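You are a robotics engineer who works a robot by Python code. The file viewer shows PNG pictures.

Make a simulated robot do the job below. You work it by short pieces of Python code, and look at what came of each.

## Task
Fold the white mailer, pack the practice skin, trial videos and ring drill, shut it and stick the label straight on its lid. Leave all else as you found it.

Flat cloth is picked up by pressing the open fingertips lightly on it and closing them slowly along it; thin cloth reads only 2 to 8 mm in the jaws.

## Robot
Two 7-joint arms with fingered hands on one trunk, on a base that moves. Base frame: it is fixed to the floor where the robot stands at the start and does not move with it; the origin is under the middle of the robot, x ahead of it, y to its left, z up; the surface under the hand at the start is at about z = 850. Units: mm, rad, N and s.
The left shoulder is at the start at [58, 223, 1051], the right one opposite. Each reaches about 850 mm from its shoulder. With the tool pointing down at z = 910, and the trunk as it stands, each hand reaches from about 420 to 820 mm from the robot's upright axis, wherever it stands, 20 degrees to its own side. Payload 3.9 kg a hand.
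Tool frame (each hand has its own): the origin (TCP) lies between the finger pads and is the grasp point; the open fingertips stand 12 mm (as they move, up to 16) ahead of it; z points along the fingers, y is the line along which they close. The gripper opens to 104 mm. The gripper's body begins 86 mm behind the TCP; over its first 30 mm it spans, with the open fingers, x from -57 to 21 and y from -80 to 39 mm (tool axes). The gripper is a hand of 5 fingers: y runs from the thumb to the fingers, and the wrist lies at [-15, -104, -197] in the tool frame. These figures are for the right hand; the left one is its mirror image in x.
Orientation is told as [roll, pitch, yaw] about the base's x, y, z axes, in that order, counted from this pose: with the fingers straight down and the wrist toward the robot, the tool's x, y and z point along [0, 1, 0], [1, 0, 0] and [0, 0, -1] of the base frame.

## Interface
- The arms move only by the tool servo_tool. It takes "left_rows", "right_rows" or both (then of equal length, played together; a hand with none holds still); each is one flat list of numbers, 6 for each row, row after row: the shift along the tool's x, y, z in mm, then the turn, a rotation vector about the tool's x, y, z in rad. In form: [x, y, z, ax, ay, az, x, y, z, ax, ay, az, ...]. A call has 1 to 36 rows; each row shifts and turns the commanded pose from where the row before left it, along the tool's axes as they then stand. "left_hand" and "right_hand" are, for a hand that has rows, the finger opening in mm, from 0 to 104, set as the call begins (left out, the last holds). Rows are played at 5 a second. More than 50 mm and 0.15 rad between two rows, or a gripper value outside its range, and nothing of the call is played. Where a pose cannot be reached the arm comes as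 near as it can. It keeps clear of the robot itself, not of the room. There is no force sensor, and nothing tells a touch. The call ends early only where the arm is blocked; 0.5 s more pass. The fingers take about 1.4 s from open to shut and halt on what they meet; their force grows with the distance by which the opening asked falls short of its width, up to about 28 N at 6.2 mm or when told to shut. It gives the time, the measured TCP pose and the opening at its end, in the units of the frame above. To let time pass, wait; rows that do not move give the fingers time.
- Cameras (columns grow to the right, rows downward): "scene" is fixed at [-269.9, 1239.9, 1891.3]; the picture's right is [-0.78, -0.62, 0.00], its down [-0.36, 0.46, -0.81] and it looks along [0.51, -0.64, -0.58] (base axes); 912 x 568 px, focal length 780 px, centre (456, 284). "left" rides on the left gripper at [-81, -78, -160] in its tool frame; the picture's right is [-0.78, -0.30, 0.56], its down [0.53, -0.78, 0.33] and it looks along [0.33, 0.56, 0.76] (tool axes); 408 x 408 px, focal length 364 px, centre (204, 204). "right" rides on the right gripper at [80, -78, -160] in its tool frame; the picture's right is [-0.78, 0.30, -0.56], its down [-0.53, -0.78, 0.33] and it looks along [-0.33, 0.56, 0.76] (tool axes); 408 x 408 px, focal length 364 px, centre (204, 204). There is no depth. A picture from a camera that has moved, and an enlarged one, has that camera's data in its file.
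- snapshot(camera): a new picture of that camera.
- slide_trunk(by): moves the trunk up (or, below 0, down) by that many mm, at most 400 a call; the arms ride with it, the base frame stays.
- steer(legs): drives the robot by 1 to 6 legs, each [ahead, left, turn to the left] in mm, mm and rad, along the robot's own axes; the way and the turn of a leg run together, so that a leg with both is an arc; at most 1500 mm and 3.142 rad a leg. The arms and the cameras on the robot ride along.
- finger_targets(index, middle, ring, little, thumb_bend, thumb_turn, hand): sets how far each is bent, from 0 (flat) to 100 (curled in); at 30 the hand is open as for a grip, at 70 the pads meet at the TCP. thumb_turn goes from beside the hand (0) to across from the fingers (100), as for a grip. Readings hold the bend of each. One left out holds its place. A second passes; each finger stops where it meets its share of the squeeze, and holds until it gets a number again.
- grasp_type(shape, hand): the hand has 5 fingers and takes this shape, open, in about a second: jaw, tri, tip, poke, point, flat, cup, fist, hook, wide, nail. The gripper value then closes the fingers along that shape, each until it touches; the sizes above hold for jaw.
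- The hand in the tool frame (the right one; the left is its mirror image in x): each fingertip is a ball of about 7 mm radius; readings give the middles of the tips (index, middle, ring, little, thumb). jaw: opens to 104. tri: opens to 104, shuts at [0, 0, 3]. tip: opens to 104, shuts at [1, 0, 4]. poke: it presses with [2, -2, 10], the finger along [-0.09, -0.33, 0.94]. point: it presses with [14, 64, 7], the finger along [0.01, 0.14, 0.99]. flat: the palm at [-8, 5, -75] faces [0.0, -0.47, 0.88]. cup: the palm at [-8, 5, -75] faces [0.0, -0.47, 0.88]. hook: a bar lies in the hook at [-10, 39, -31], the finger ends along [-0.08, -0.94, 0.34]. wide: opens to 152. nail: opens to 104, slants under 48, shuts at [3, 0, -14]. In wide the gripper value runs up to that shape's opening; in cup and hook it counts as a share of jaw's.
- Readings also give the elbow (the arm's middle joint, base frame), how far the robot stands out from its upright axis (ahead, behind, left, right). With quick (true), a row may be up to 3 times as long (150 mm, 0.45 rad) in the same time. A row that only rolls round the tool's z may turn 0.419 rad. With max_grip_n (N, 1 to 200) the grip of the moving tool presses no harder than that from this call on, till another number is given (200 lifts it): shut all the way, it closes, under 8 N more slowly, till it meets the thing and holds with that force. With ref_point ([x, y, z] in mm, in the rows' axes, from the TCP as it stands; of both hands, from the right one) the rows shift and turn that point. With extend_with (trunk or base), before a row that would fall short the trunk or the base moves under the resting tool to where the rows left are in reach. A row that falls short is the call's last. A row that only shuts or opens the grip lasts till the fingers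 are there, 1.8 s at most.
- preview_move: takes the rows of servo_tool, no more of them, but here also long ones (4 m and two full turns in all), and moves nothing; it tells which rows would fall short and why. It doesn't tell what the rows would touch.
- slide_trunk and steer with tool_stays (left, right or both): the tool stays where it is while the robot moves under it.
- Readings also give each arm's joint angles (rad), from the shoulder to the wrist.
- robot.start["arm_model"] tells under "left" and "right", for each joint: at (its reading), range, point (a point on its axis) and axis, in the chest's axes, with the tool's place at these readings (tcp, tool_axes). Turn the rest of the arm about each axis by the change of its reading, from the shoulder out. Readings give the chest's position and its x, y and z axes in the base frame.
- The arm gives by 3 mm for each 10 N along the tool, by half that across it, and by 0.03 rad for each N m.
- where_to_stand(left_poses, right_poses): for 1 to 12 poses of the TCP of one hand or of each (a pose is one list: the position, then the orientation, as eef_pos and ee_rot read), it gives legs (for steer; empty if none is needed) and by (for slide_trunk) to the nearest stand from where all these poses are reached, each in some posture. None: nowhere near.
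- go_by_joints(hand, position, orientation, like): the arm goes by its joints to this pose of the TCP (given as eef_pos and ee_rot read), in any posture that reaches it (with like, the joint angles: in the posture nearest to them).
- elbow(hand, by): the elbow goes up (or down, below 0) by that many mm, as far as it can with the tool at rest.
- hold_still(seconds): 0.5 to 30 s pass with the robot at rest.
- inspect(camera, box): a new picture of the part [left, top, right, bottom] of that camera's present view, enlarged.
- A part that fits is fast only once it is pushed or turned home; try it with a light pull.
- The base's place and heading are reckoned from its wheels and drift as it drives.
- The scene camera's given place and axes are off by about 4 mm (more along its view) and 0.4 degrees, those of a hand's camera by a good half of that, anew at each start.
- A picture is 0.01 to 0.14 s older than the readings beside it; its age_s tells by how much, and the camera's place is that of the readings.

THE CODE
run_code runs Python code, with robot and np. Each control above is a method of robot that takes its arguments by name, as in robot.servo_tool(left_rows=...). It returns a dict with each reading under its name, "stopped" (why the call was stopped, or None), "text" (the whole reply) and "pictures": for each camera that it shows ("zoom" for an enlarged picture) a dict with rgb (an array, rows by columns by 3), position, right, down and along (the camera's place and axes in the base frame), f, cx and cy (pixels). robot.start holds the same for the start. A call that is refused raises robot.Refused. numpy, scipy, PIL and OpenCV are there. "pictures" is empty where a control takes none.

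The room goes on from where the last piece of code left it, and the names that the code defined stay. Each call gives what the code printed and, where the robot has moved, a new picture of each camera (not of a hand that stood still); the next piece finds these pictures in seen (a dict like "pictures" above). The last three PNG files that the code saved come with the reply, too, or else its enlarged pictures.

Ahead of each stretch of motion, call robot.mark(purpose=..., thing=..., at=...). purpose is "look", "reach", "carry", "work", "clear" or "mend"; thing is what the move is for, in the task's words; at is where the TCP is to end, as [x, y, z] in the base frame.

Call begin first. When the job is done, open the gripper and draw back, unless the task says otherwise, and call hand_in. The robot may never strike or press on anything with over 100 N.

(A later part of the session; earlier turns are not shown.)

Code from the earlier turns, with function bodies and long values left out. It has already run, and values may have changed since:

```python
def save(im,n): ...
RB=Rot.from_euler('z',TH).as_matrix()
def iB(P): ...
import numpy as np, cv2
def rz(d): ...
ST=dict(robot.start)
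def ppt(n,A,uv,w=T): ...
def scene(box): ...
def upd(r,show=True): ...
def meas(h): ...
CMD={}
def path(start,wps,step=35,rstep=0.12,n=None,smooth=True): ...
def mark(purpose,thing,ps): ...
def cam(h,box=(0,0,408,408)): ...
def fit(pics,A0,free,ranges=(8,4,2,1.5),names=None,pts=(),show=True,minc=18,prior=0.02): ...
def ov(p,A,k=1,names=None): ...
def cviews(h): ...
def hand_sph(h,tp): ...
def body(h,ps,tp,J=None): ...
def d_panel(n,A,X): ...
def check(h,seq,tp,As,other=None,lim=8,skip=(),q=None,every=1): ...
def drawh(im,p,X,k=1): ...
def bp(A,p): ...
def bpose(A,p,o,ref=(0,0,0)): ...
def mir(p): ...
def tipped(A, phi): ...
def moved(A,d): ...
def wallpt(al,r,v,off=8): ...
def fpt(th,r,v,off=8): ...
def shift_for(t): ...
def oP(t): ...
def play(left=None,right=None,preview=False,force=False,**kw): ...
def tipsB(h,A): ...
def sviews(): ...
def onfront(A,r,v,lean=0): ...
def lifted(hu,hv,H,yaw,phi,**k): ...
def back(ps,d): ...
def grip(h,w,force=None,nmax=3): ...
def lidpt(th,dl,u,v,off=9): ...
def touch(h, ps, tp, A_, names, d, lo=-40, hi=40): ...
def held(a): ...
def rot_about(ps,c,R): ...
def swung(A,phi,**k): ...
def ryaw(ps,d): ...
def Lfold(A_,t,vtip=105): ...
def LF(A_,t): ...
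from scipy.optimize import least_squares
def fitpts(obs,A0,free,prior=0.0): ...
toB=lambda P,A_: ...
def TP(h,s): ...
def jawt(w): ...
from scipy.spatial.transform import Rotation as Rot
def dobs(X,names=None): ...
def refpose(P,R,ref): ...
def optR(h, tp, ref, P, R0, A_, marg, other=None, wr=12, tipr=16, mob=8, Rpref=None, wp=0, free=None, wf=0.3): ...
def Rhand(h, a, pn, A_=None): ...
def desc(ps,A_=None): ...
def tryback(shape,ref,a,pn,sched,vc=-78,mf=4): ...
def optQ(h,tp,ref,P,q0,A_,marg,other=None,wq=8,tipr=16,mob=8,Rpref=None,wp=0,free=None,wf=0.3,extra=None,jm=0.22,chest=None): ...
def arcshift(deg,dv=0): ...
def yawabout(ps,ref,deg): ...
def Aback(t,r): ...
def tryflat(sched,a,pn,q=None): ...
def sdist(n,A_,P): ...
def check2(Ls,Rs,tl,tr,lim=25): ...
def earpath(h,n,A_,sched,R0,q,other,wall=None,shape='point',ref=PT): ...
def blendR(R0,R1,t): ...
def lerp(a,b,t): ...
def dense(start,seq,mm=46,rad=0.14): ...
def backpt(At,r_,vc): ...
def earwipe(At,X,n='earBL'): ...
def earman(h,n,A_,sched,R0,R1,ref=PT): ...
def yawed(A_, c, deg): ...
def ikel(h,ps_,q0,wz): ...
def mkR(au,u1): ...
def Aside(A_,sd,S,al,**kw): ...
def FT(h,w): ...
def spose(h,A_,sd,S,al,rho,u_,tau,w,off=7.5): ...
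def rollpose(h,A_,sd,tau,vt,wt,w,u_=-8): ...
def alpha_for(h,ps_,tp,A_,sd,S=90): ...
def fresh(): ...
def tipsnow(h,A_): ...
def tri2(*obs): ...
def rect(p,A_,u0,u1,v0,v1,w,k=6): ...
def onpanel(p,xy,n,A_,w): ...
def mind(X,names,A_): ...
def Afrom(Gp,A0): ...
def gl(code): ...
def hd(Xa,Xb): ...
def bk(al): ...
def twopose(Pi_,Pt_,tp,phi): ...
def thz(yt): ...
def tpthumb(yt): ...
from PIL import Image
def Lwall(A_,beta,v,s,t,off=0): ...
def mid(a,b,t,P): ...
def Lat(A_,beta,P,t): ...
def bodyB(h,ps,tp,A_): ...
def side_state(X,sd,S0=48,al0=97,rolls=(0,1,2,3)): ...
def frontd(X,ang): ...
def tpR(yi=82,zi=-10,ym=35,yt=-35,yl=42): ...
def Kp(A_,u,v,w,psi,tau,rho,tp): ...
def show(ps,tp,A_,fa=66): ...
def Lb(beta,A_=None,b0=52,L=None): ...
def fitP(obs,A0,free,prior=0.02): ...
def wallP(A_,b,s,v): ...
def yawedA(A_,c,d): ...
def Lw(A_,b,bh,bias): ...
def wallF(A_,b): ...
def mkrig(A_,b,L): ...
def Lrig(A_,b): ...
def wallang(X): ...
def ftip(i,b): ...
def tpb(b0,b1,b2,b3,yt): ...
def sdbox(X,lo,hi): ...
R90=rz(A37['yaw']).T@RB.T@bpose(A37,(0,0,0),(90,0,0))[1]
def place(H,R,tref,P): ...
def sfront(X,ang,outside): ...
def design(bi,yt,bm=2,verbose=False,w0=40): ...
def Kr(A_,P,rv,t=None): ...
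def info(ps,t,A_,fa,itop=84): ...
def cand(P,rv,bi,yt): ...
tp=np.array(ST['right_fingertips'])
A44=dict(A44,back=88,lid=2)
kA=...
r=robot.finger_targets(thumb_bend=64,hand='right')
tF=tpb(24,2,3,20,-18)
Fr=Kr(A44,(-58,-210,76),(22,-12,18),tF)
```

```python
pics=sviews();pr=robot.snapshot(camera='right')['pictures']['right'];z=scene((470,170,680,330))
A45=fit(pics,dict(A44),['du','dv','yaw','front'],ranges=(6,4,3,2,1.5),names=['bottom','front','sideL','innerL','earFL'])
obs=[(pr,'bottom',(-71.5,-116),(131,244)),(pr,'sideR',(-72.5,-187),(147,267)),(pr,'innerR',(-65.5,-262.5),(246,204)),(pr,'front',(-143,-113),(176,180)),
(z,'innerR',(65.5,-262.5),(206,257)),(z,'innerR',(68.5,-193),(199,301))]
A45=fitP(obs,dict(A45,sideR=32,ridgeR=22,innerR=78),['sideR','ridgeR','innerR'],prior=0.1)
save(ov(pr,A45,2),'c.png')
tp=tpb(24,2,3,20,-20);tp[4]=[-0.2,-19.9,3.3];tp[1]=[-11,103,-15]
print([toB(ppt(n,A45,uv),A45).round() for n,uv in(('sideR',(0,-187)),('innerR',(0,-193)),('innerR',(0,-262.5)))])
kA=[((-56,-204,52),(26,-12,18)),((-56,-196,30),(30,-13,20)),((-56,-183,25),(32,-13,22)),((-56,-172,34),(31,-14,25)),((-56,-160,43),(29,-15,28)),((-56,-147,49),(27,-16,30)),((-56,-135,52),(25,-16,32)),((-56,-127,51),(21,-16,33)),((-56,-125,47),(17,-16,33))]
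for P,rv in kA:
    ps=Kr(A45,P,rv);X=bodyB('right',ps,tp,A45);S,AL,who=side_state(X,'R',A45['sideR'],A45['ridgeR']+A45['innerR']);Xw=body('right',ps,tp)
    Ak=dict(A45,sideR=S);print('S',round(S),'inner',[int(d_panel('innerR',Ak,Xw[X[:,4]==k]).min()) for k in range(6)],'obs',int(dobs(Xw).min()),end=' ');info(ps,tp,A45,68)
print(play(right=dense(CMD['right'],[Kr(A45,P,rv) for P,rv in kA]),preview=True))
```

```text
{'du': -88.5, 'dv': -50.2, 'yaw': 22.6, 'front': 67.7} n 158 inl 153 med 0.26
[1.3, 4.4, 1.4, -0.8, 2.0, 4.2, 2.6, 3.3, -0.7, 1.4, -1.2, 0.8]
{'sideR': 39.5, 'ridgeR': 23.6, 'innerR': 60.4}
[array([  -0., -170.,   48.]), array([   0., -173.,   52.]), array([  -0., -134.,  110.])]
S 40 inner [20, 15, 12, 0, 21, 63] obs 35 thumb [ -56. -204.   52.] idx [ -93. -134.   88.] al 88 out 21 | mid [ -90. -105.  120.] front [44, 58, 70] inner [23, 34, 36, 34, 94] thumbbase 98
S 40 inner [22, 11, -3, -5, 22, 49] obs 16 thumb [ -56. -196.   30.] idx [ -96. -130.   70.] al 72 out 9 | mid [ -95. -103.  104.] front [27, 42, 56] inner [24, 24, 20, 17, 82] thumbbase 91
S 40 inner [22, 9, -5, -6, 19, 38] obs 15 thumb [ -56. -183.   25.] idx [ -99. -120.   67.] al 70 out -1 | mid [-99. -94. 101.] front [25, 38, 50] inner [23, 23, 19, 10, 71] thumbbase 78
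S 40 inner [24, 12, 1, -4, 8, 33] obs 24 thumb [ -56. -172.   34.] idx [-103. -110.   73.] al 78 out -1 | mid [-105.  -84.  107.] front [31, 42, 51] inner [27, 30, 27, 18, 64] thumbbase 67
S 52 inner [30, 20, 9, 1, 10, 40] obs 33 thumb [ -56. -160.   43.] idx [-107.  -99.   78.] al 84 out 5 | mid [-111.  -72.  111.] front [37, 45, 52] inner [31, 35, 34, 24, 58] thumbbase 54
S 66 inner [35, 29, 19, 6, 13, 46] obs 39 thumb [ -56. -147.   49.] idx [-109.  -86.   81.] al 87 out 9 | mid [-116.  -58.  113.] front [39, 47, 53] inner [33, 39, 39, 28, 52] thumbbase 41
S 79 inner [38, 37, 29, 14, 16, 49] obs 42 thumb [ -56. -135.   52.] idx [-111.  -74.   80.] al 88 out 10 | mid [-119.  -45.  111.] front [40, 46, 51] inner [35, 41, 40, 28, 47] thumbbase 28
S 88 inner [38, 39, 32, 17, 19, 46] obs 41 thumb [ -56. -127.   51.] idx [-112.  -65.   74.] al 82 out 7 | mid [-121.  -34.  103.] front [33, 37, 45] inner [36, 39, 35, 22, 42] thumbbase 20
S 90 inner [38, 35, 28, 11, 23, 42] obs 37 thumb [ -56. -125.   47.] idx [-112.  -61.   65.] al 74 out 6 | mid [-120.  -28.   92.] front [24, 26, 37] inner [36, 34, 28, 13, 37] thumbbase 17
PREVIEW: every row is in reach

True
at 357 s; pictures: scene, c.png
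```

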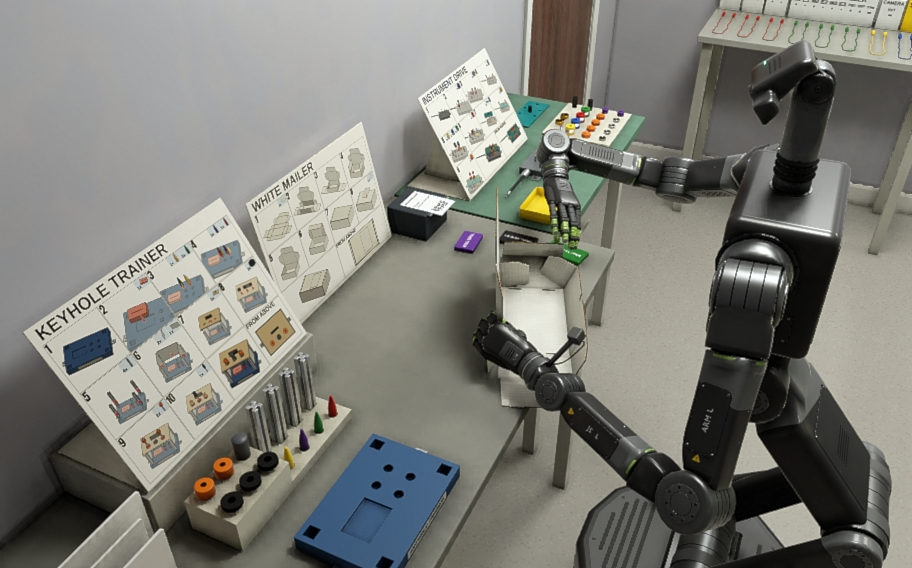

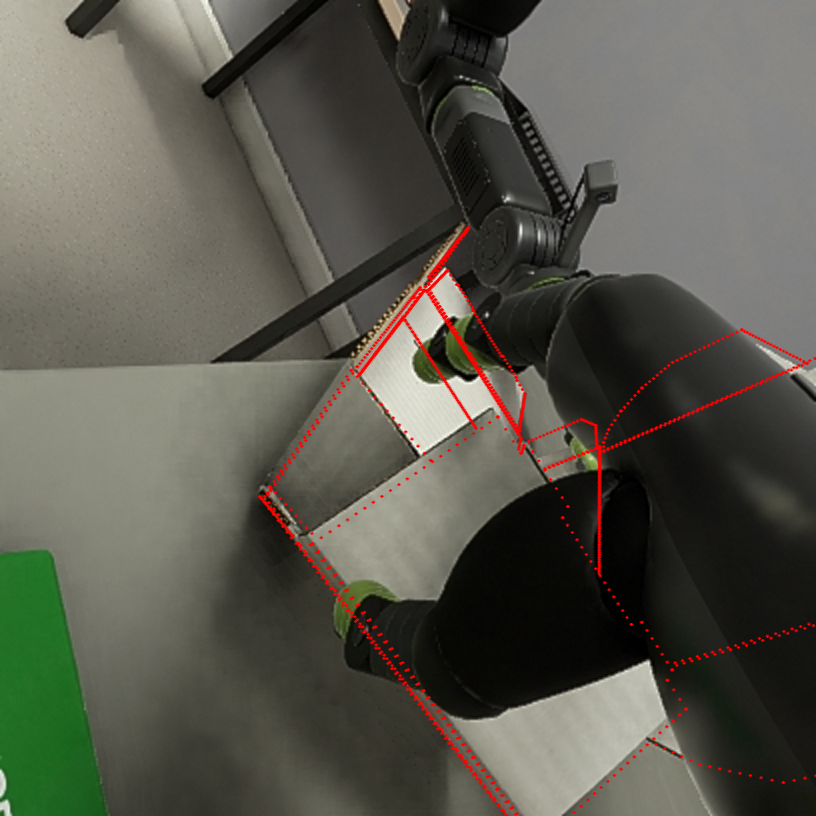

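```python
kA=[((-55,-202,60),(29,-14,16)),((-55,-192,44),(35,-15,16)),((-55,-180,36),(39,-16,18)),((-55,-169,38),(37,-16,22)),((-55,-158,44),(34,-16,26)),((-55,-146,49),(31,-16,30)),((-55,-135,52),(27,-16,33)),((-55,-128,51),(24,-16,35)),((-55,-126,48),(21,-16,36))]
for P,rv in kA:
    ps=Kr(A45,P,rv);X=bodyB('right',ps,tp,A45);S,AL,who=side_state(X,'R',A45['sideR'],84);Xw=body('right',ps,tp)
    print('S',round(S),'inner',[int(d_panel('innerR',dict(A45,sideR=S),Xw[X[:,4]==k]).min()) for k in range(6)],'obs',int(dobs(Xw).min()),'idx',X[19,:3].round(),int(sfront(X[X[:,4]==0],68,True).min()))
seq=dense(CMD['right'],[Kr(A45,P,rv) for P,rv in kA])
mark('work','white mailer right side',seq[-1])
play(right=seq)
print(ST['right_bend'],ST['right_fingertips'])
pics=sviews();z=scene((470,200,650,312))
A46=fit(pics+[z],dict(A45,yaw=20.5,du=-93,dv=-48,sideR=88,ridgeR=20,innerR=65,earFR=90,earBR=88),['du','dv','yaw','front','innerR'],ranges=(10,6,4,3,2,1.5),names=['bottom','front','sideL','innerL','earFL','innerR'])
save(ov(z,A46,1),'b.png');print(tipsB('right',A46),tipsB('left',A46))
```

```text
S 40 inner [17, 23, 24, 12, 20, 69] obs 42 idx [ -90. -133.   99.] 30
S 40 inner [19, 16, 15, 3, 11, 59] obs 28 idx [ -91. -128.   90.] 19
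S 40 inner [22, 14, 10, 0, 8, 49] obs 26 idx [ -95. -121.   85.] 11
S 43 inner [25, 15, 9, 0, 7, 42] obs 28 idx [ -99. -110.   84.] 8
S 54 inner [30, 22, 14, 4, 11, 45] obs 34 idx [-104.  -99.   85.] 10
S 67 inner [34, 31, 23, 9, 14, 48] obs 39 idx [-108.  -88.   85.] 12
S 79 inner [37, 38, 31, 16, 17, 49] obs 42 idx [-112.  -77.   83.] 11
S 87 inner [39, 41, 36, 20, 19, 47] obs 41 idx [-114.  -70.   77.] 10
S 89 inner [40, 39, 33, 16, 22, 44] obs 38 idx [-115.  -67.   70.] 8
NOTE ["right joints allow a turn about the tool's z of: [4.538, -1.396]"]
t 359.7
left [-60.1  59.3  66.4] fingers 2.8  err [-1.6  1.8  0.2] [ 0.4 -0.2 -0.4] q [-0.06  0.59 -0.36  1.96  0.02 -0.02  1.48] elb [-502.  335.   65.]
right [-104.2 -180.8   54.4] fingers 70.0  err [ 3.7 -0.6 -1.4] [-0.1 -0.3  0.4] q [ 0.95  0.57 -0.87  1.38  1.96 -1.78 -1.98] elb [-263. -447.  178.]
[25.0, 2.0, 3.0, 23.0, 37.0, 100.0] [[6.7, 65.4, 0.9], [-10.9, 102.9, -17.9], [-31.9, 94.0, -19.5], [-46.2, 62.1, -22.3], [0.8, -20.7, 3.0]]
{'du': -95.7, 'dv': -45.6, 'yaw': 19.1, 'front': 60.6, 'innerR': -127.3} n 181 inl 167 med 0.22
[[-101, -82, 67], [-115, -54, 99], [-94, -49, 106], [-62, -64, 106], [-39, -139, 46]] [[80, 79, 77], [81, 87, 60], [88, 98, 47], [113, 114, 50], [67, 87, 67]]
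at 360 s; pictures: scene, right, b.png
```

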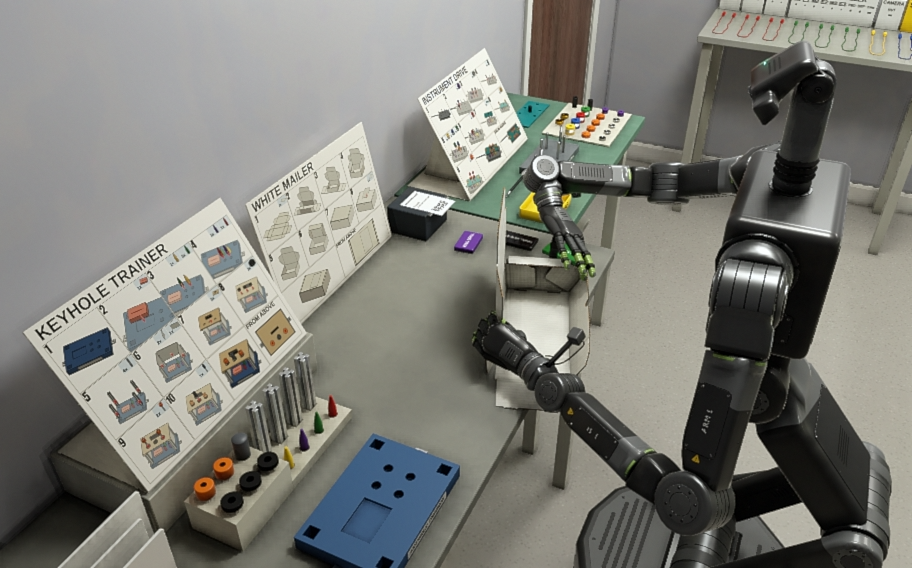

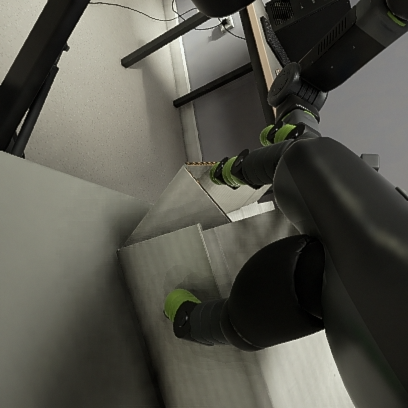

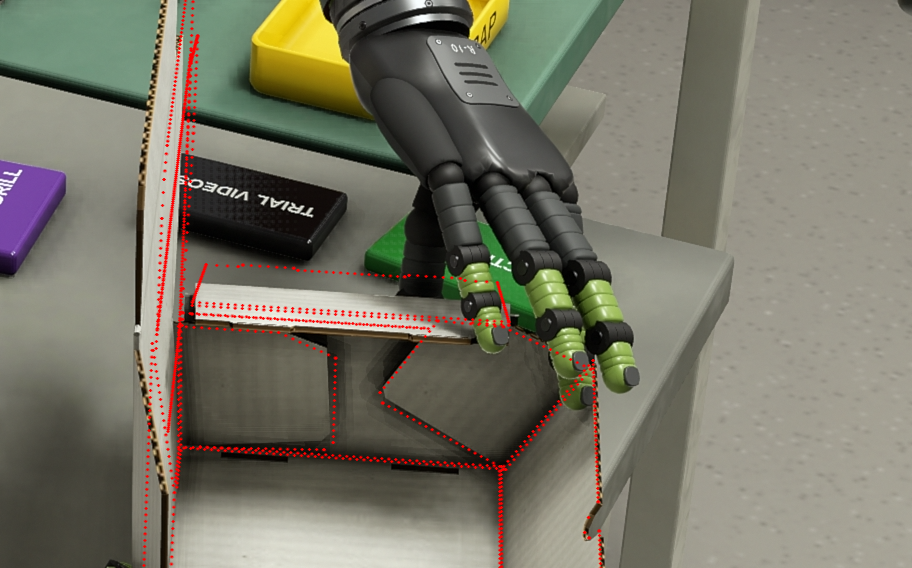

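```python
tp=np.array(ST['right_fingertips']);A46=dict(A46,sideR=76,ridgeR=22,innerR=62,front=66)
cL=bp(A46,(71,88,0));A47=yawedA(A46,cL,-2.0)
Mr=meas('right');print(np.degrees(Rot.from_matrix(rz(A46['yaw']).T@RB.T@Mr[1]@R90.T).as_rotvec()).round(1))
ks=[(A46,(-42,-138,48),(27,-13,39)),(A46,(-46,-135,49),(32,-13,39)),(A47,(-50,-130,50),(30,-14,41)),(A47,(-53,-127,50),(28,-14,42))]
for A_,P,rv in ks: info(Kr(A_,P,rv),tp,A_,66,86)
seq=dense(CMD['right'],[Kr(*k) for k in ks])
print(play(right=seq,preview=True))
mark('mend','white mailer front wall',seq[-1])
play(right=seq)
print(ST['right_bend'],ST['right_fingertips'])
pics=sviews();z=scene((470,200,650,312))
A48=fit(pics+[z],dict(A47,sideR=86,front=65),['du','dv','yaw','front'],ranges=(10,6,4,3,2,1.5),names=['bottom','front','sideL','innerL','earFL'])
save(ov(z,A48,1),'b.png');print(tipsB('right',A48),tipsB('left',A48))
```

```text
[ 21.3 -15.5  39.9]
thumb [ -42. -138.   48.] idx [-103.  -84.   77.] al 82 out 3 | mid [-115.  -58.  113.] front [39, 44, 53] inner [26, 33, 32, 21, 44] thumbbase 31
thumb [ -46. -135.   49.] idx [-106.  -84.   84.] al 89 out 10 | mid [-118.  -62.  122.] front [49, 52, 57] inner [30, 37, 39, 28, 47] thumbbase 28
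thumb [ -50. -130.   50.] idx [-113.  -80.   81.] al 90 out 11 | mid [-126.  -56.  118.] front [48, 49, 52] inner [35, 39, 39, 27, 44] thumbbase 23
thumb [ -53. -127.   50.] idx [-117.  -77.   79.] al 89 out 12 | mid [-131.  -52.  114.] front [46, 46, 47] inner [37, 39, 39, 25, 42] thumbbase 19
PREVIEW: every row is in reach

True
NOTE ["right joints allow a turn about the tool's z of: [1.745, -1.222]"]
t 361.1
left [-60.4  59.4  66.4] fingers 2.2  err [-1.9  1.9  0.2] [ 0.4 -0.2 -0.6] q [-0.05  0.6  -0.37  1.96  0.02 -0.01  1.48] elb [-503.  338.   65.]
right [-128.8 -173.7   60.6] fingers 70.9  err [ 0.7 -0.1  0.7] [0.2 0.2 0.1] q [ 0.94  0.6  -0.93  1.4   2.09 -1.76 -2.  ] elb [-269. -457.  180.]
[25.0, 2.0, 3.0, 22.0, 37.0, 100.0] [[6.9, 65.7, 0.2], [-10.9, 102.9, -17.9], [-31.9, 94.0, -19.5], [-46.2, 62.1, -22.3], [0.8, -20.7, 3.0]]
{'du': -104.8, 'dv': -41.0, 'yaw': 13.6, 'front': 60.4} n 127 inl 119 med 0.14
[[-107, -89, 80], [-122, -65, 115], [-101, -58, 122], [-68, -69, 119], [-40, -134, 51]] [[80, 80, 77], [80, 88, 60], [85, 99, 47], [111, 119, 51], [66, 87, 67]]
at 361 s; pictures: scene, right, b.png
```

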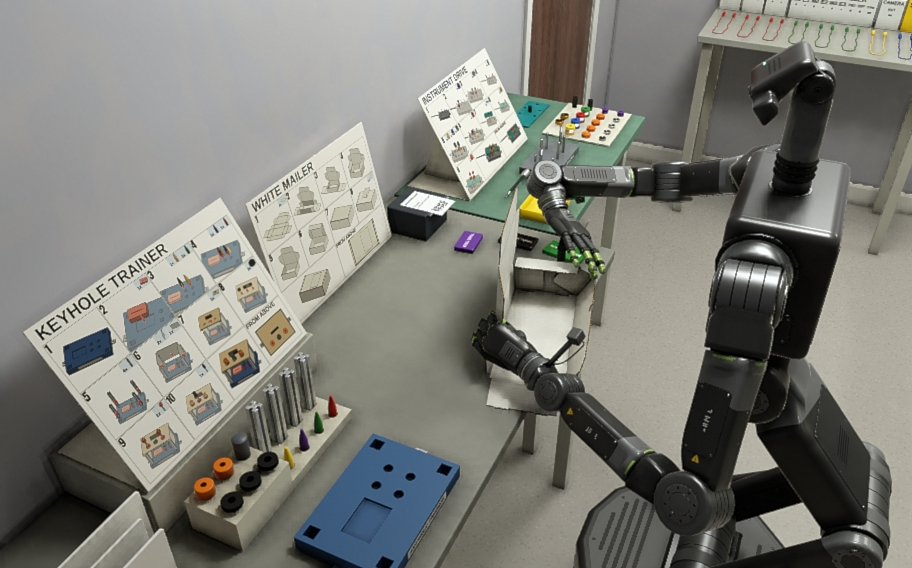

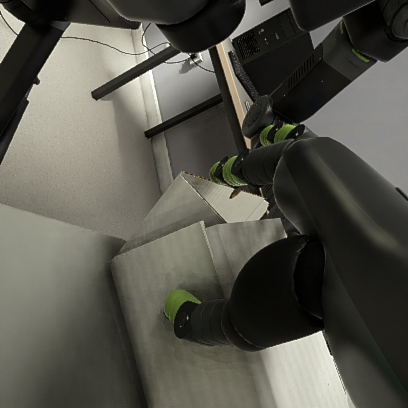

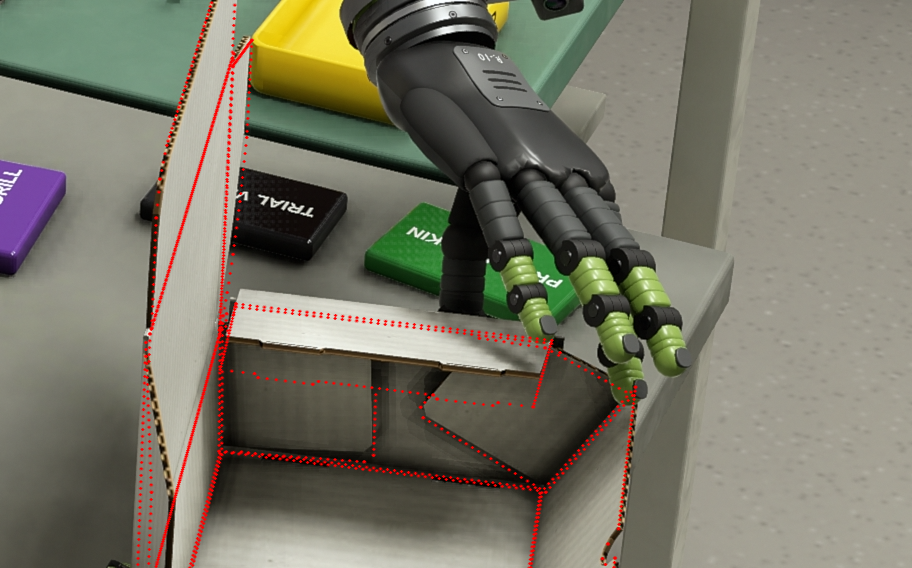

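```python
tp=np.array(ST['right_fingertips']);Mr=meas('right')
print(np.degrees(Rot.from_matrix(rz(A48['yaw']).T@RB.T@Mr[1]@R90.T).as_rotvec()).round(1))
pr=robot.snapshot(camera='right')['pictures']['right']
obs=[(pr,'bottom',(-71.5,-116),(112,260)),(pr,'sideR',(-72.5,-187),(203,222)),(pr,'front',(-143,-113),(182,172)),(z,'innerR',(65.5,-262.5),(228,338)),(z,'innerR',(68.5,-193),(240,290)),(z,'innerR',(-65.5,-262.5),(543,372)),(z,'bottom',(-71.5,-114),(541,490)),(z,'bottom',(71.5,-114),(222,451))]
A48=fitP(obs,dict(A48,sideR=80,ridgeR=20,innerR=60),['dv','du','sideR','innerR','front'],prior=0.1);print(tipsB('right',A48))
def Kw(A_,P,psi,tau,rho,t=None):
    t=tp if t is None else t
    return bpose(A_,P,(90+psi,tau,rho),t[4])
def info2(ps,A_,fa,S,t=None):
    t=tp if t is None else t
    X=bodyB('right',ps,t,A_);g=X[:,4];d,nn,al=frontd(X,fa);Xw=body('right',ps,t)
    print('idx',X[19,:3].round(),'al %.0f out %.0f'%(al[19],sfront(X[g==0],fa,True).min()),'wall',wallang(X),'front',[int(d[g==k].min()) for k in(1,2,3)],'inner',[int(d_panel('innerR',dict(A_,sideR=S),Xw[g==k]).min()) for k in(0,1,2,3,5)],'little',X[76,:3].round(),'tb',int(d_panel('sideR',dict(A_,sideR=S),Xw[(g==4)&(X[:,3]>9)]).min()))
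Rn=rz(A48['yaw']).T@RB.T@Mr[1]
s=least_squares(lambda x:Rot.from_matrix(rz(A48['yaw']).T@RB.T@bpose(A48,(0,0,0),(90+x[0],x[1],x[2]))[1]@Rn.T).as_rotvec(),[40,20,-20]);print(s.x.round(1))
for P,o,fa,S in [((-41,-131,50),(50,17,-26),60,84),((-41,-128,47),(53,14,-26),60,87),((-41,-126,44),(53,9,-26),60,89),((-41,-125,42),(51,6,-26),60,90),((-41,-124.5,42),(44,7,-24),62,90),((-41,-124.5,42),(36,8,-21),72,90),((-41,-124.5,42),(28,9,-17),82,90),((-41,-124.5,42),(21,10,-13),90,90)]:
    info2(Kw(A48,P,*o),A48,fa,S)
save(ov(pr,A48,2),'c.png')
```

```text
[ 28.8 -13.1  45.5]
[-3.6, 7.3, -4.7, 7.1, -3.4, 3.8, 1.5, -1.4, 2.7, 7.4, -1.2, 1.3, 4.9, 1.9, 1.9, 1.4]
{'dv': -41.4, 'du': -106.5, 'sideR': 78.9, 'innerR': 61.5, 'front': 59.4}
[[-105, -89, 80], [-121, -65, 115], [-100, -58, 122], [-67, -69, 119], [-38, -135, 51]]
[ 42.3  21.8 -22.3]
idx [-115.  -92.   72.] al 83 out 4 wall 60.0 front [41, 43, 48] inner [36, 39, 35, 19, 46] little [-77. -77. 119.] tb 15
idx [-117.  -91.   66.] al 78 out 2 wall 60.0 front [35, 36, 40] inner [34, 37, 34, 19, 42] little [-81. -73. 113.] tb 15
idx [-116.  -85.   56.] al 69 out 2 wall 60.0 front [27, 26, 32] inner [31, 33, 30, 15, 37] little [-83. -66. 105.] tb 15
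idx [-114.  -79.   50.] al 63 out 1 wall 60.0 front [21, 18, 28] inner [30, 30, 26, 11, 33] little [-82. -61.  99.] tb 15
idx [-108.  -71.   52.] al 61 out -2 wall 64.0 front [17, 15, 33] inner [28, 27, 21, 2, 33] little [-72. -56. 100.] tb 15
idx [-100.  -62.   54.] al 58 out 1 wall 71.5 front [14, 11, 31] inner [23, 21, 12, -3, 31] little [-60. -51.  99.] tb 16
idx [-90. -55.  56.] al 56 out 3 wall 79.5 front [11, 10, 31] inner [16, 13, 4, -4, 31] little [-46. -48.  98.] tb 16
idx [-81. -49.  58.] al 56 out 1 wall 89.0 front [8, 13, 33] inner [7, 4, 5, -5, 31] little [-33. -48.  97.] tb 17
at 361 s; pictures: c.png
```

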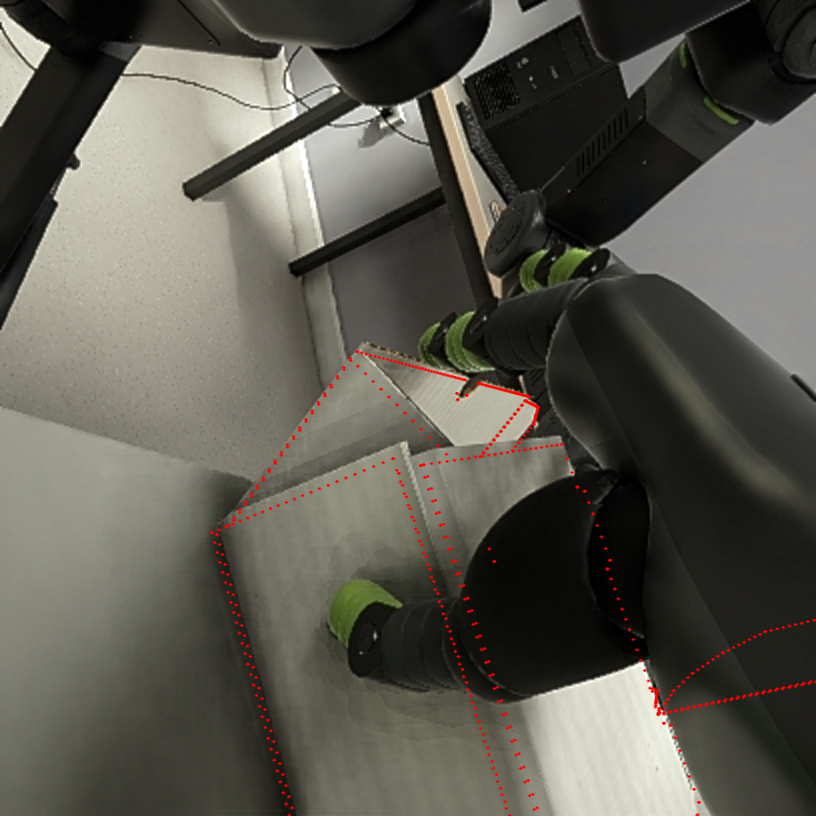

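```python
upd(robot.finger_targets(index=18,little=8,hand='right'),False);print(ST['right_bend'],ST['right_fingertips'],tipsB('right',A48))
tp=np.array(ST['right_fingertips'])
KL=[((-39,-132,50),(48,17,-26),60,83),((-39,-129,47),(51,12,-26),60,86),((-39,-126,44),(51,7,-26),60,89),((-39,-125,42),(49,4,-26),60,90),((-39,-124.5,42),(42,4,-24),62,90),((-39,-124.5,42),(34,5,-21),72,90),((-39,-124.5,42),(26,6,-17),82,90),((-39,-124.5,42),(19.5,7,-13),90,90)]
for P,o,fa,S in KL: info2(Kw(A48,P,*o),A48,fa,S)
print(play(right=dense(CMD['right'],[Kw(A48,P,*o) for P,o,fa,S in KL]),preview=True))
save(ov(scene((470,200,650,312)),A48,1),'b.png')
```

```text
[19.0, 2.0, 3.0, 10.0, 38.0, 100.0] [[7.5, 72.6, -4.3], [-10.9, 102.9, -17.9], [-31.9, 94.0, -19.5], [-50.1, 69.8, -28.6], [0.8, -20.7, 3.0]] [[-111, -87, 87], [-120, -65, 116], [-100, -58, 122], [-70, -66, 128], [-38, -135, 51]]
idx [-118.  -89.   78.] al 89 out 10 wall 60.0 front [40, 42, 56] inner [37, 37, 33, 24, 45] little [-76. -75. 128.] tb 16
idx [-120.  -86.   68.] al 81 out 5 wall 60.0 front [31, 32, 46] inner [34, 34, 30, 22, 41] little [-81. -69. 119.] tb 15
idx [-119.  -79.   58.] al 72 out 5 wall 60.0 front [22, 21, 36] inner [31, 31, 26, 19, 35] little [-83. -61. 111.] tb 15
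idx [-117.  -73.   51.] al 66 out 3 wall 60.0 front [16, 13, 32] inner [29, 28, 23, 14, 32] little [-81. -55. 105.] tb 15
idx [-110.  -64.   52.] al 62 out -1 wall 63.5 front [10, 10, 36] inner [27, 24, 16, 5, 30] little [-71. -49. 104.] tb 15
idx [-100.  -55.   54.] al 59 out 1 wall 71.5 front [6, 8, 35] inner [23, 17, 6, 5, 29] little [-57. -44. 104.] tb 16
idx [-90. -47.  56.] al 56 out 2 wall 80.5 front [2, 9, 36] inner [15, 7, 2, 3, 29] little [-42. -42. 103.] tb 16
idx [-80. -42.  59.] al 57 out 0 wall 90.0 front [0, 13, 38] inner [6, 0, 1, 2, 29] little [-29. -41. 102.] tb 16
PREVIEW: every row is in reach

True
at 362 s; pictures: scene, right, b.png
```

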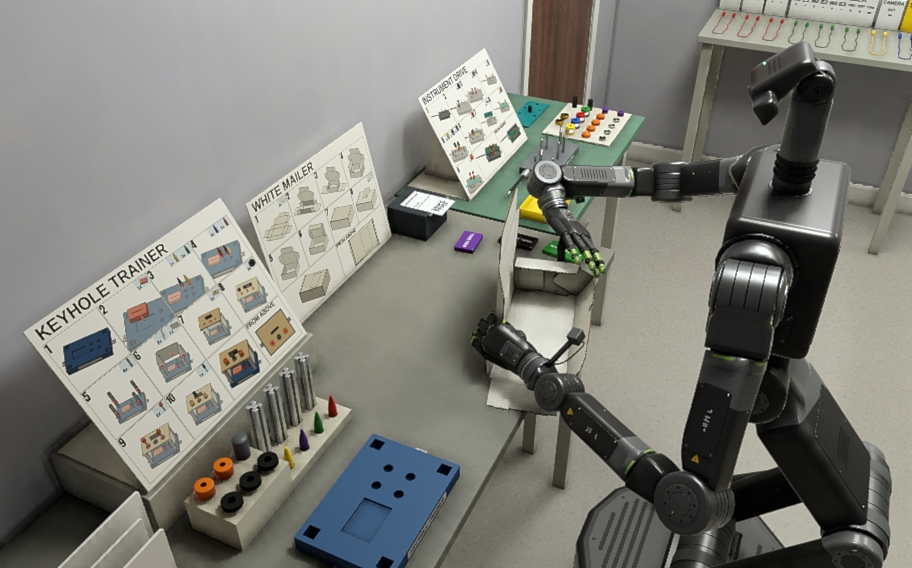

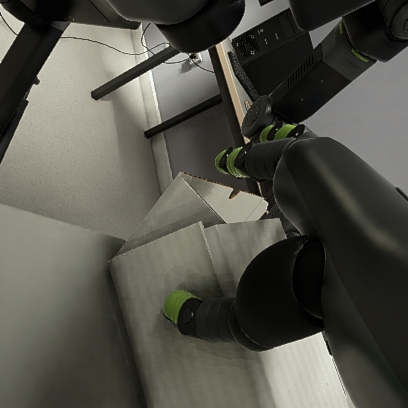

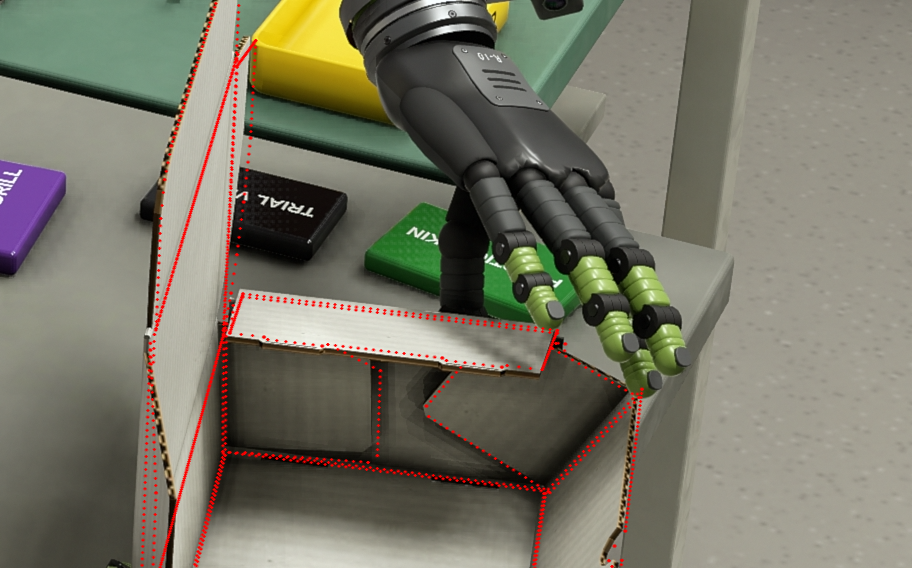

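```python
KL=[((-39,-132,50),(49,17,-26)),((-39,-129,47),(52,12,-26)),((-39,-126,44),(52,7,-26)),((-39,-125,42),(49,4.5,-26)),((-39,-124.5,41),(42,5,-24)),((-39,-124.5,41),(34,6.5,-21)),((-39,-124.5,41),(27,7.5,-18)),((-39,-124.5,41),(21,8.5,-15))]
seq=dense(CMD['right'],[Kw(A48,P,*o) for P,o in KL],rad=0.149)
mark('work','white mailer front wall',seq[-1])
play(right=seq)
print(ST['right_bend'],ST['right_fingertips'])
pics=sviews();z=scene((470,200,650,312))
A49=fit(pics+[z],dict(A48,sideR=88,front=87),['du','dv','yaw','front'],ranges=(10,6,4,3,2,1.5),names=['bottom','front','sideL','innerL','earFL'])
save(ov(z,A49,1),'b.png');print(tipsB('right',A49),tipsB('left',A49))
save(np.array(Image.fromarray(cam('right',(90,130,330,400))['rgb']).resize((816,816),Image.LANCZOS)),'c.png')
```

```text
NOTE ["right joints allow a turn about the tool's z of: [2.967, -2.269]"]
t 364.5
left [-59.2  59.1  67.4] fingers 2.2  err [-0.8  1.6  1.2] [ 0.8 -0.3 -0.5] q [-0.05  0.6  -0.37  1.96  0.02 -0.02  1.48] elb [-503.  341.   64.]
right [-125.4 -155.1   47.1] fingers 84.7  err [1.7 0.5 0.1] [ 0.3 -0.   0.3] q [ 0.88  0.71 -0.94  1.74  1.81 -1.38 -1.48] elb [-297. -488.  181.]
[15.0, 2.0, 3.0, 6.0, 66.0, 100.0] [[7.9, 77.6, -6.8], [-10.9, 102.9, -17.9], [-31.9, 94.0, -19.5], [-51.3, 72.5, -31.5], [1.0, -20.4, 2.7]]
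{'du': -103.1, 'dv': -38.8, 'yaw': 13.7, 'front': 84.3} n 105 inl 99 med 0.15
[[-88, -42, 63], [-83, -15, 82], [-61, -16, 88], [-38, -31, 101], [-42, -126, 41]] [[78, 79, 78], [79, 87, 61], [84, 97, 48], [110, 116, 53], [65, 84, 68]]
at 365 s; pictures: scene, right, b.png, c.png
```

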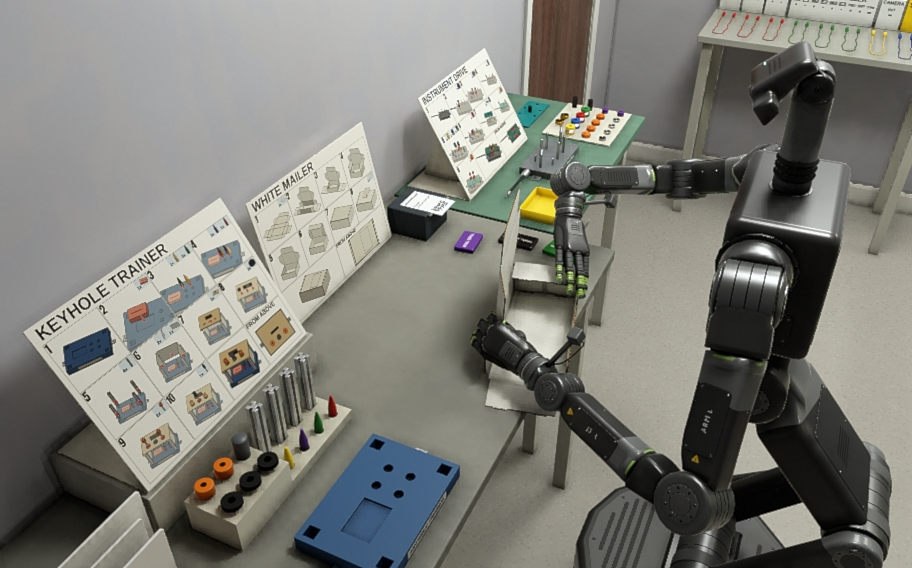

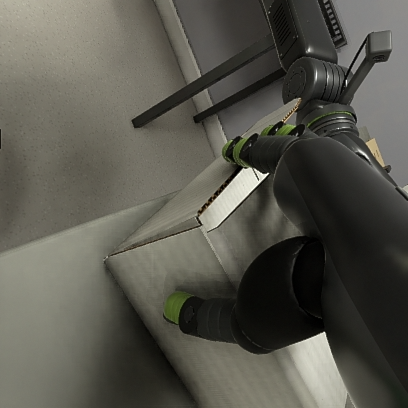

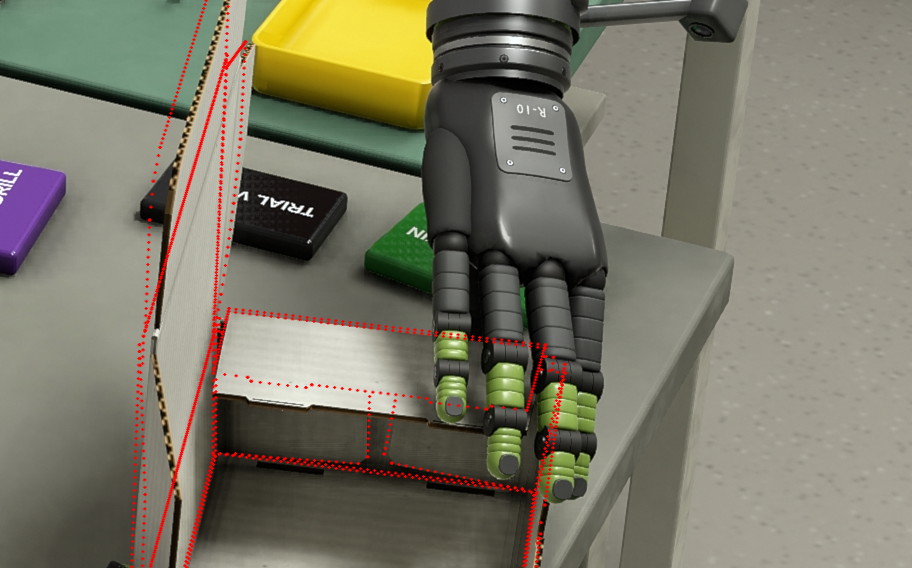

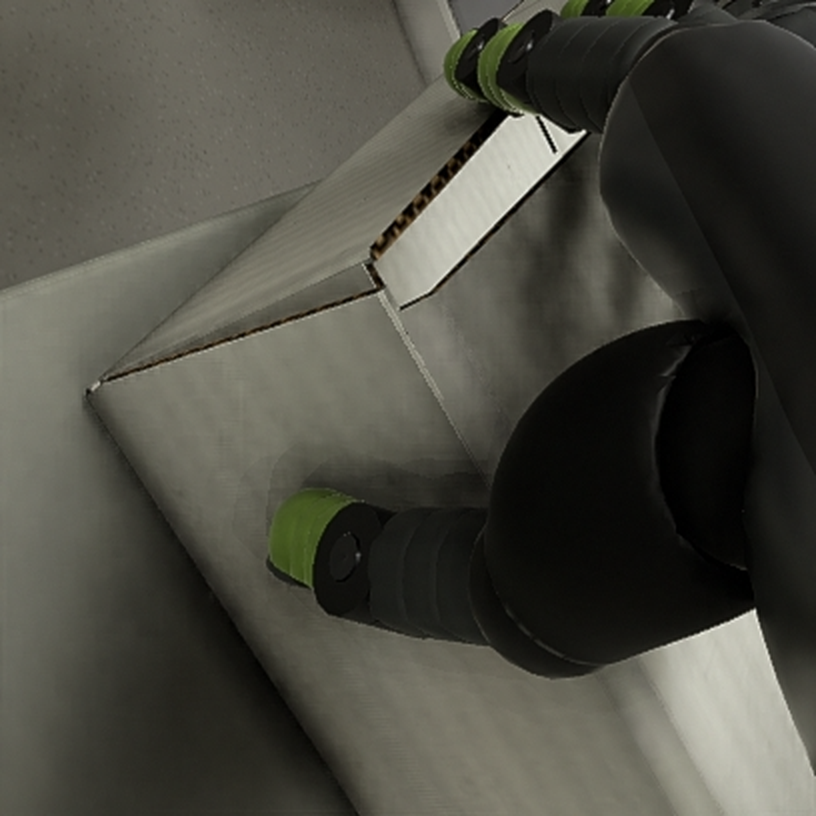

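```python
Rn_=Kw(A48,(-39,-124.5,41),17.5,8.5,-14)
mark('work','white mailer right inner wall',Rn_)
for i in(3,2):
    print([ (b,)+tuple(toB(iB(Rn_[0]+Rn_[1]@ftip(i,b)),A49).round().astype(int).tolist()) for b in(10,20,30,40,50,60,70,78)])
play(right=[Rn_])
upd(robot.finger_targets(little=68,hand='right'),False);print(ST['right_bend'],ST['right_fingertips'],tipsB('right',A49))
z=scene((470,200,650,312));save(z['rgb'],'b.png')
```

```text
[(10, -32, -33, 99), (20, -31, -39, 90), (30, -32, -46, 84), (40, -29, -55, 78), (50, -25, -65, 74), (60, -21, -77, 72), (70, -16, -88, 70), (78, -16, -88, 70)]
[(10, -51, -21, 80), (20, -47, -32, 69), (30, -44, -43, 62), (40, -39, -56, 59), (50, -35, -68, 58), (60, -31, -80, 57), (70, -27, -92, 55), (78, -24, -105, 58)]
NOTE ["right joints allow a turn about the tool's z of: [2.793, -2.269]"]
t 365.3
left [-59.3  59.   67.4] fingers 2.2  err [-0.9  1.5  1.2] [ 0.7 -0.2 -0.4] q [-0.05  0.6  -0.37  1.96  0.02 -0.02  1.48] elb [-503.  338.   66.]
right [-124.6 -154.4   46.2] fingers 84.8  err [ 1.4  0.3 -0.8] [ 0.6 -0.1  0.3] q [ 0.87  0.72 -0.93  1.76  1.8  -1.34 -1.43] elb [-300. -490.  177.]
[15.0, 2.0, 3.0, 51.0, 37.0, 100.0] [[7.6, 78.2, -8.1], [-10.9, 102.9, -17.9], [-31.9, 94.0, -19.5], [-49.7, 30.2, -8.5], [0.9, -21.0, 4.1]] [[-83, -39, 64], [-76, -12, 81], [-54, -15, 87], [-14, -67, 71], [-41, -126, 39]]
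at 367 s; pictures: scene, right, b.png
```

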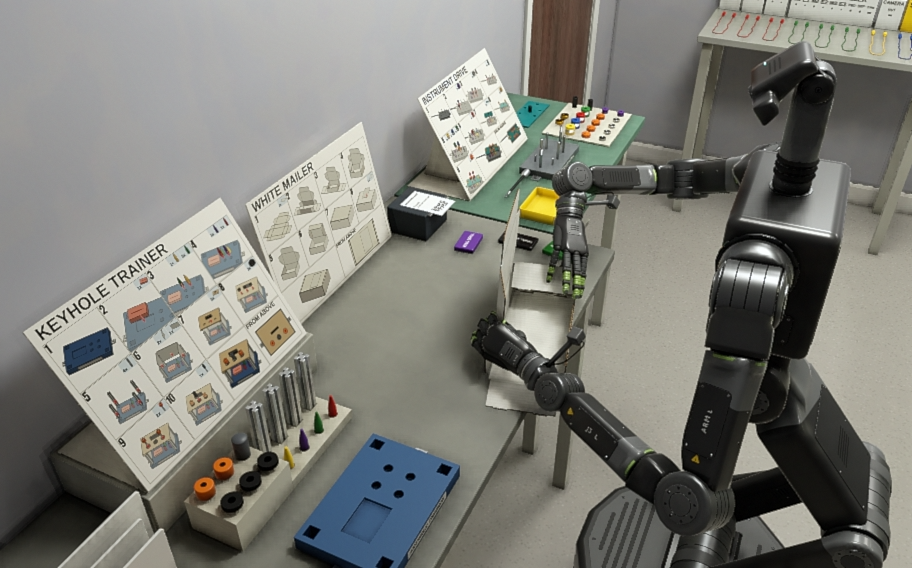

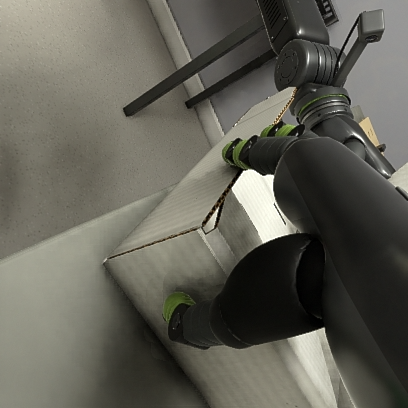

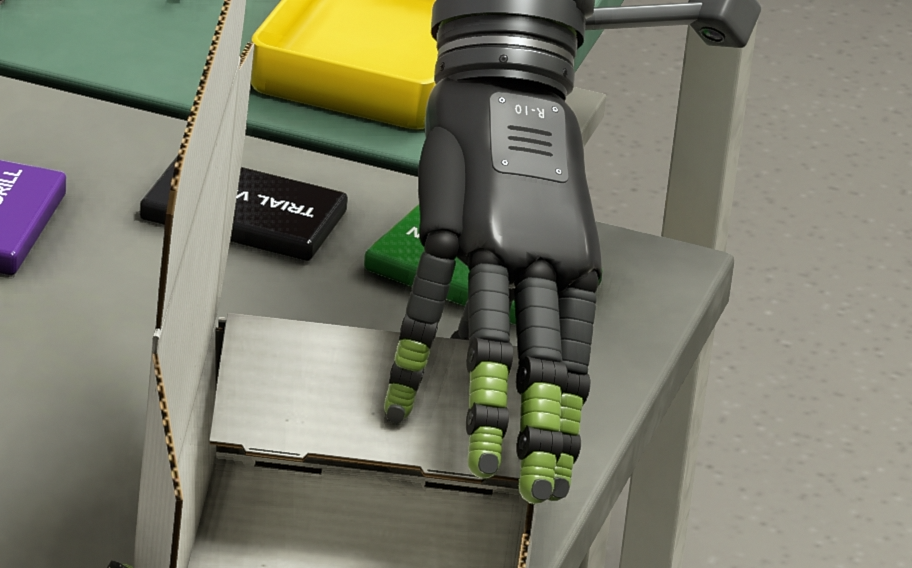

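```python
fresh();print(ST['t'],ST['right_bend'],ST['right_fingertips'],tipsB('right',A49))
pics=sviews();z=scene((490,240,620,321));pr=robot.snapshot(camera='right')['pictures']['right']
A50=fit(pics+[z],dict(A49,sideR=90,front=89,ridgeR=30,innerR=85),['du','dv','yaw','front','innerR'],ranges=(8,5,3,2,1.5),names=['bottom','front','sideL','innerL','earFL','innerR'])
save(ov(z,A50,1),'b.png');save(ov(pr,A50,2),'c.png');print(tipsB('right',A50),[toB(ppt('innerR',A50,uv),A50).round() for uv in((0,-193),(0,-262.5))])
```

```text
366.6 [15.0, 2.0, 3.0, 51.0, 37.0, 100.0] [[7.6, 78.2, -8.1], [-10.9, 102.9, -17.9], [-31.9, 94.0, -19.5], [-49.7, 30.2, -8.5], [0.9, -21.0, 4.1]] [[-83, -39, 64], [-76, -12, 81], [-54, -15, 87], [-14, -67, 71], [-41, -126, 39]]
{'du': -103.0, 'dv': -39.2, 'yaw': 13.8, 'front': 91.5, 'innerR': 77.5} n 221 inl 211 med 0.12
[[-83, -38, 64], [-76, -12, 81], [-54, -14, 87], [-14, -66, 71], [-41, -126, 39]] [array([  -0., -113.,   77.]), array([ -0., -47.,  56.])]
at 367 s; pictures: scene, b.png, c.png
```

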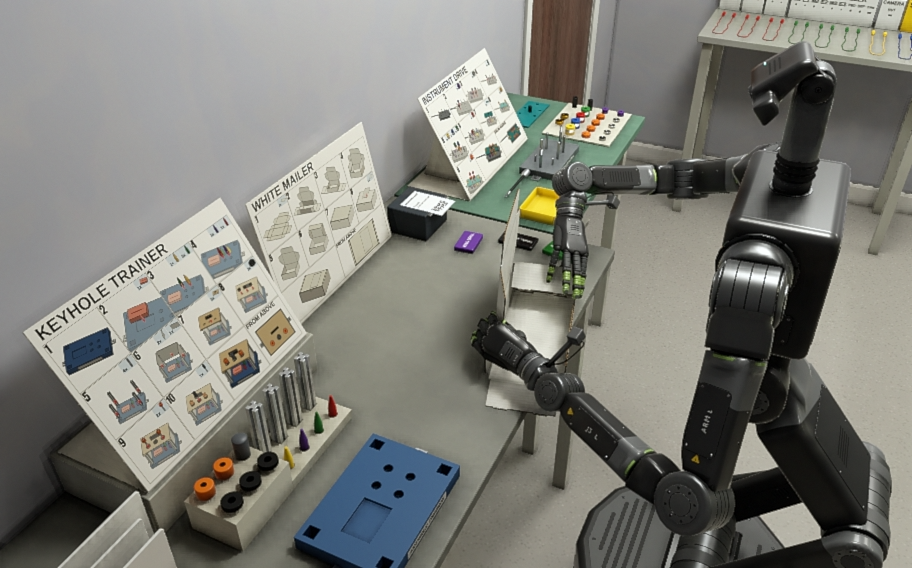

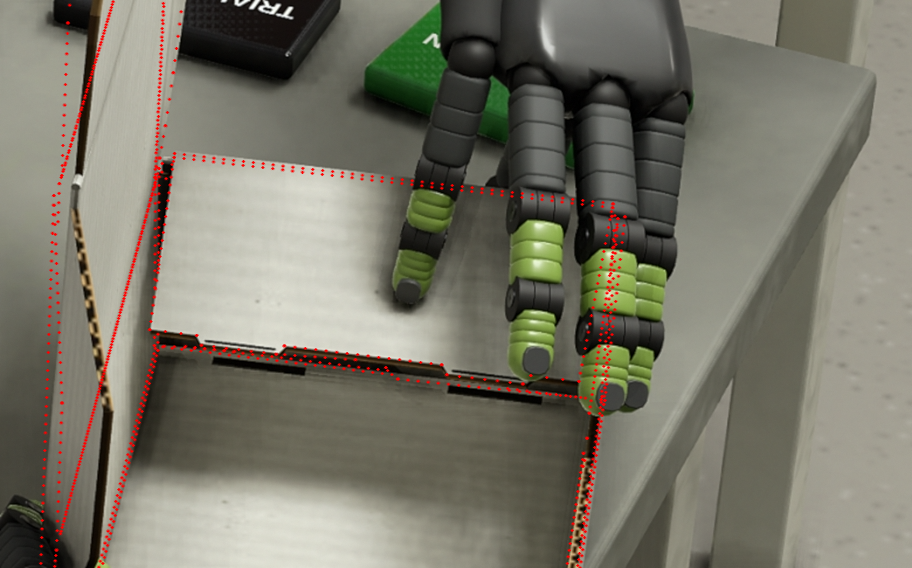

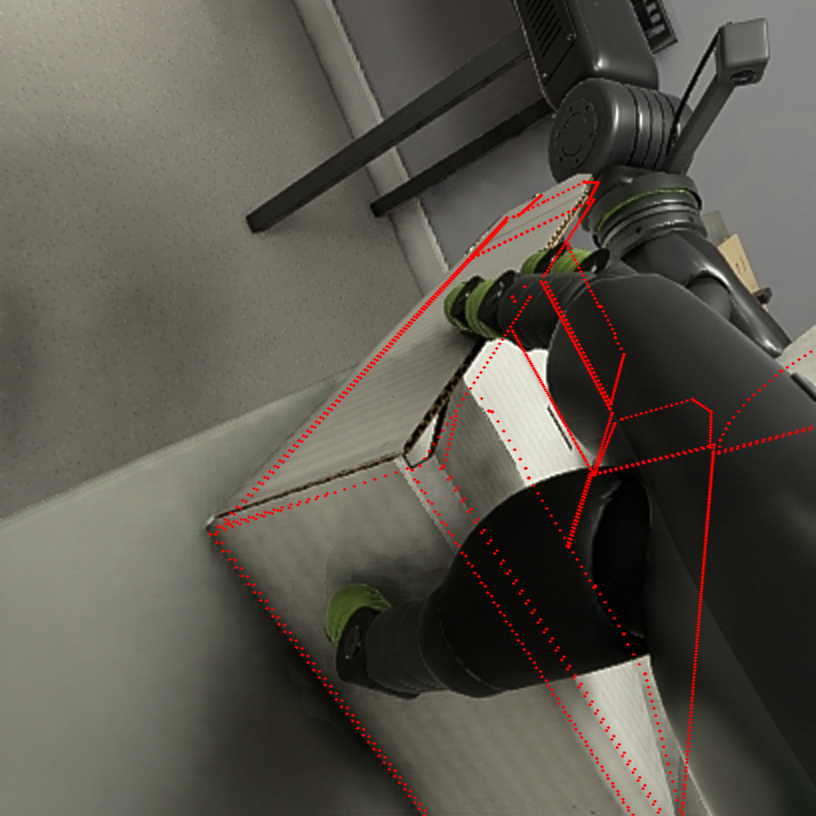

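```python
upd(robot.finger_targets(ring=66,hand='right'),False);print(ST['right_bend'],ST['right_fingertips'],tipsB('right',A50))
upd(robot.hold_still(seconds=0.5),False);print(ST['right_bend'],ST['right_fingertips'],tipsB('right',A50))
z=scene((490,240,620,321));save(z['rgb'],'b.png')
save(np.array(Image.fromarray(cam('right',(90,130,330,400))['rgb']).resize((816,816),Image.LANCZOS)),'c.png')
```

```text
[15.0, 2.0, 40.0, 59.0, 40.0, 99.0] [[7.6, 78.2, -8.1], [-10.9, 102.9, -17.9], [-30.9, 44.1, 4.1], [-45.6, 20.8, -9.9], [0.9, -21.0, 4.1]] [[-83, -38, 64], [-76, -12, 81], [-34, -56, 56], [-15, -76, 70], [-41, -126, 39]]
[15.0, 2.0, 50.0, 59.0, 61.0, 100.0] [[7.6, 78.2, -8.1], [-10.9, 102.9, -17.9], [-28.4, 32.0, 4.4], [-45.5, 20.4, -9.0], [0.9, -21.0, 4.1]] [[-83, -38, 64], [-76, -12, 81], [-32, -68, 54], [-15, -77, 69], [-41, -126, 39]]
at 369 s; pictures: scene, b.png, c.png
```

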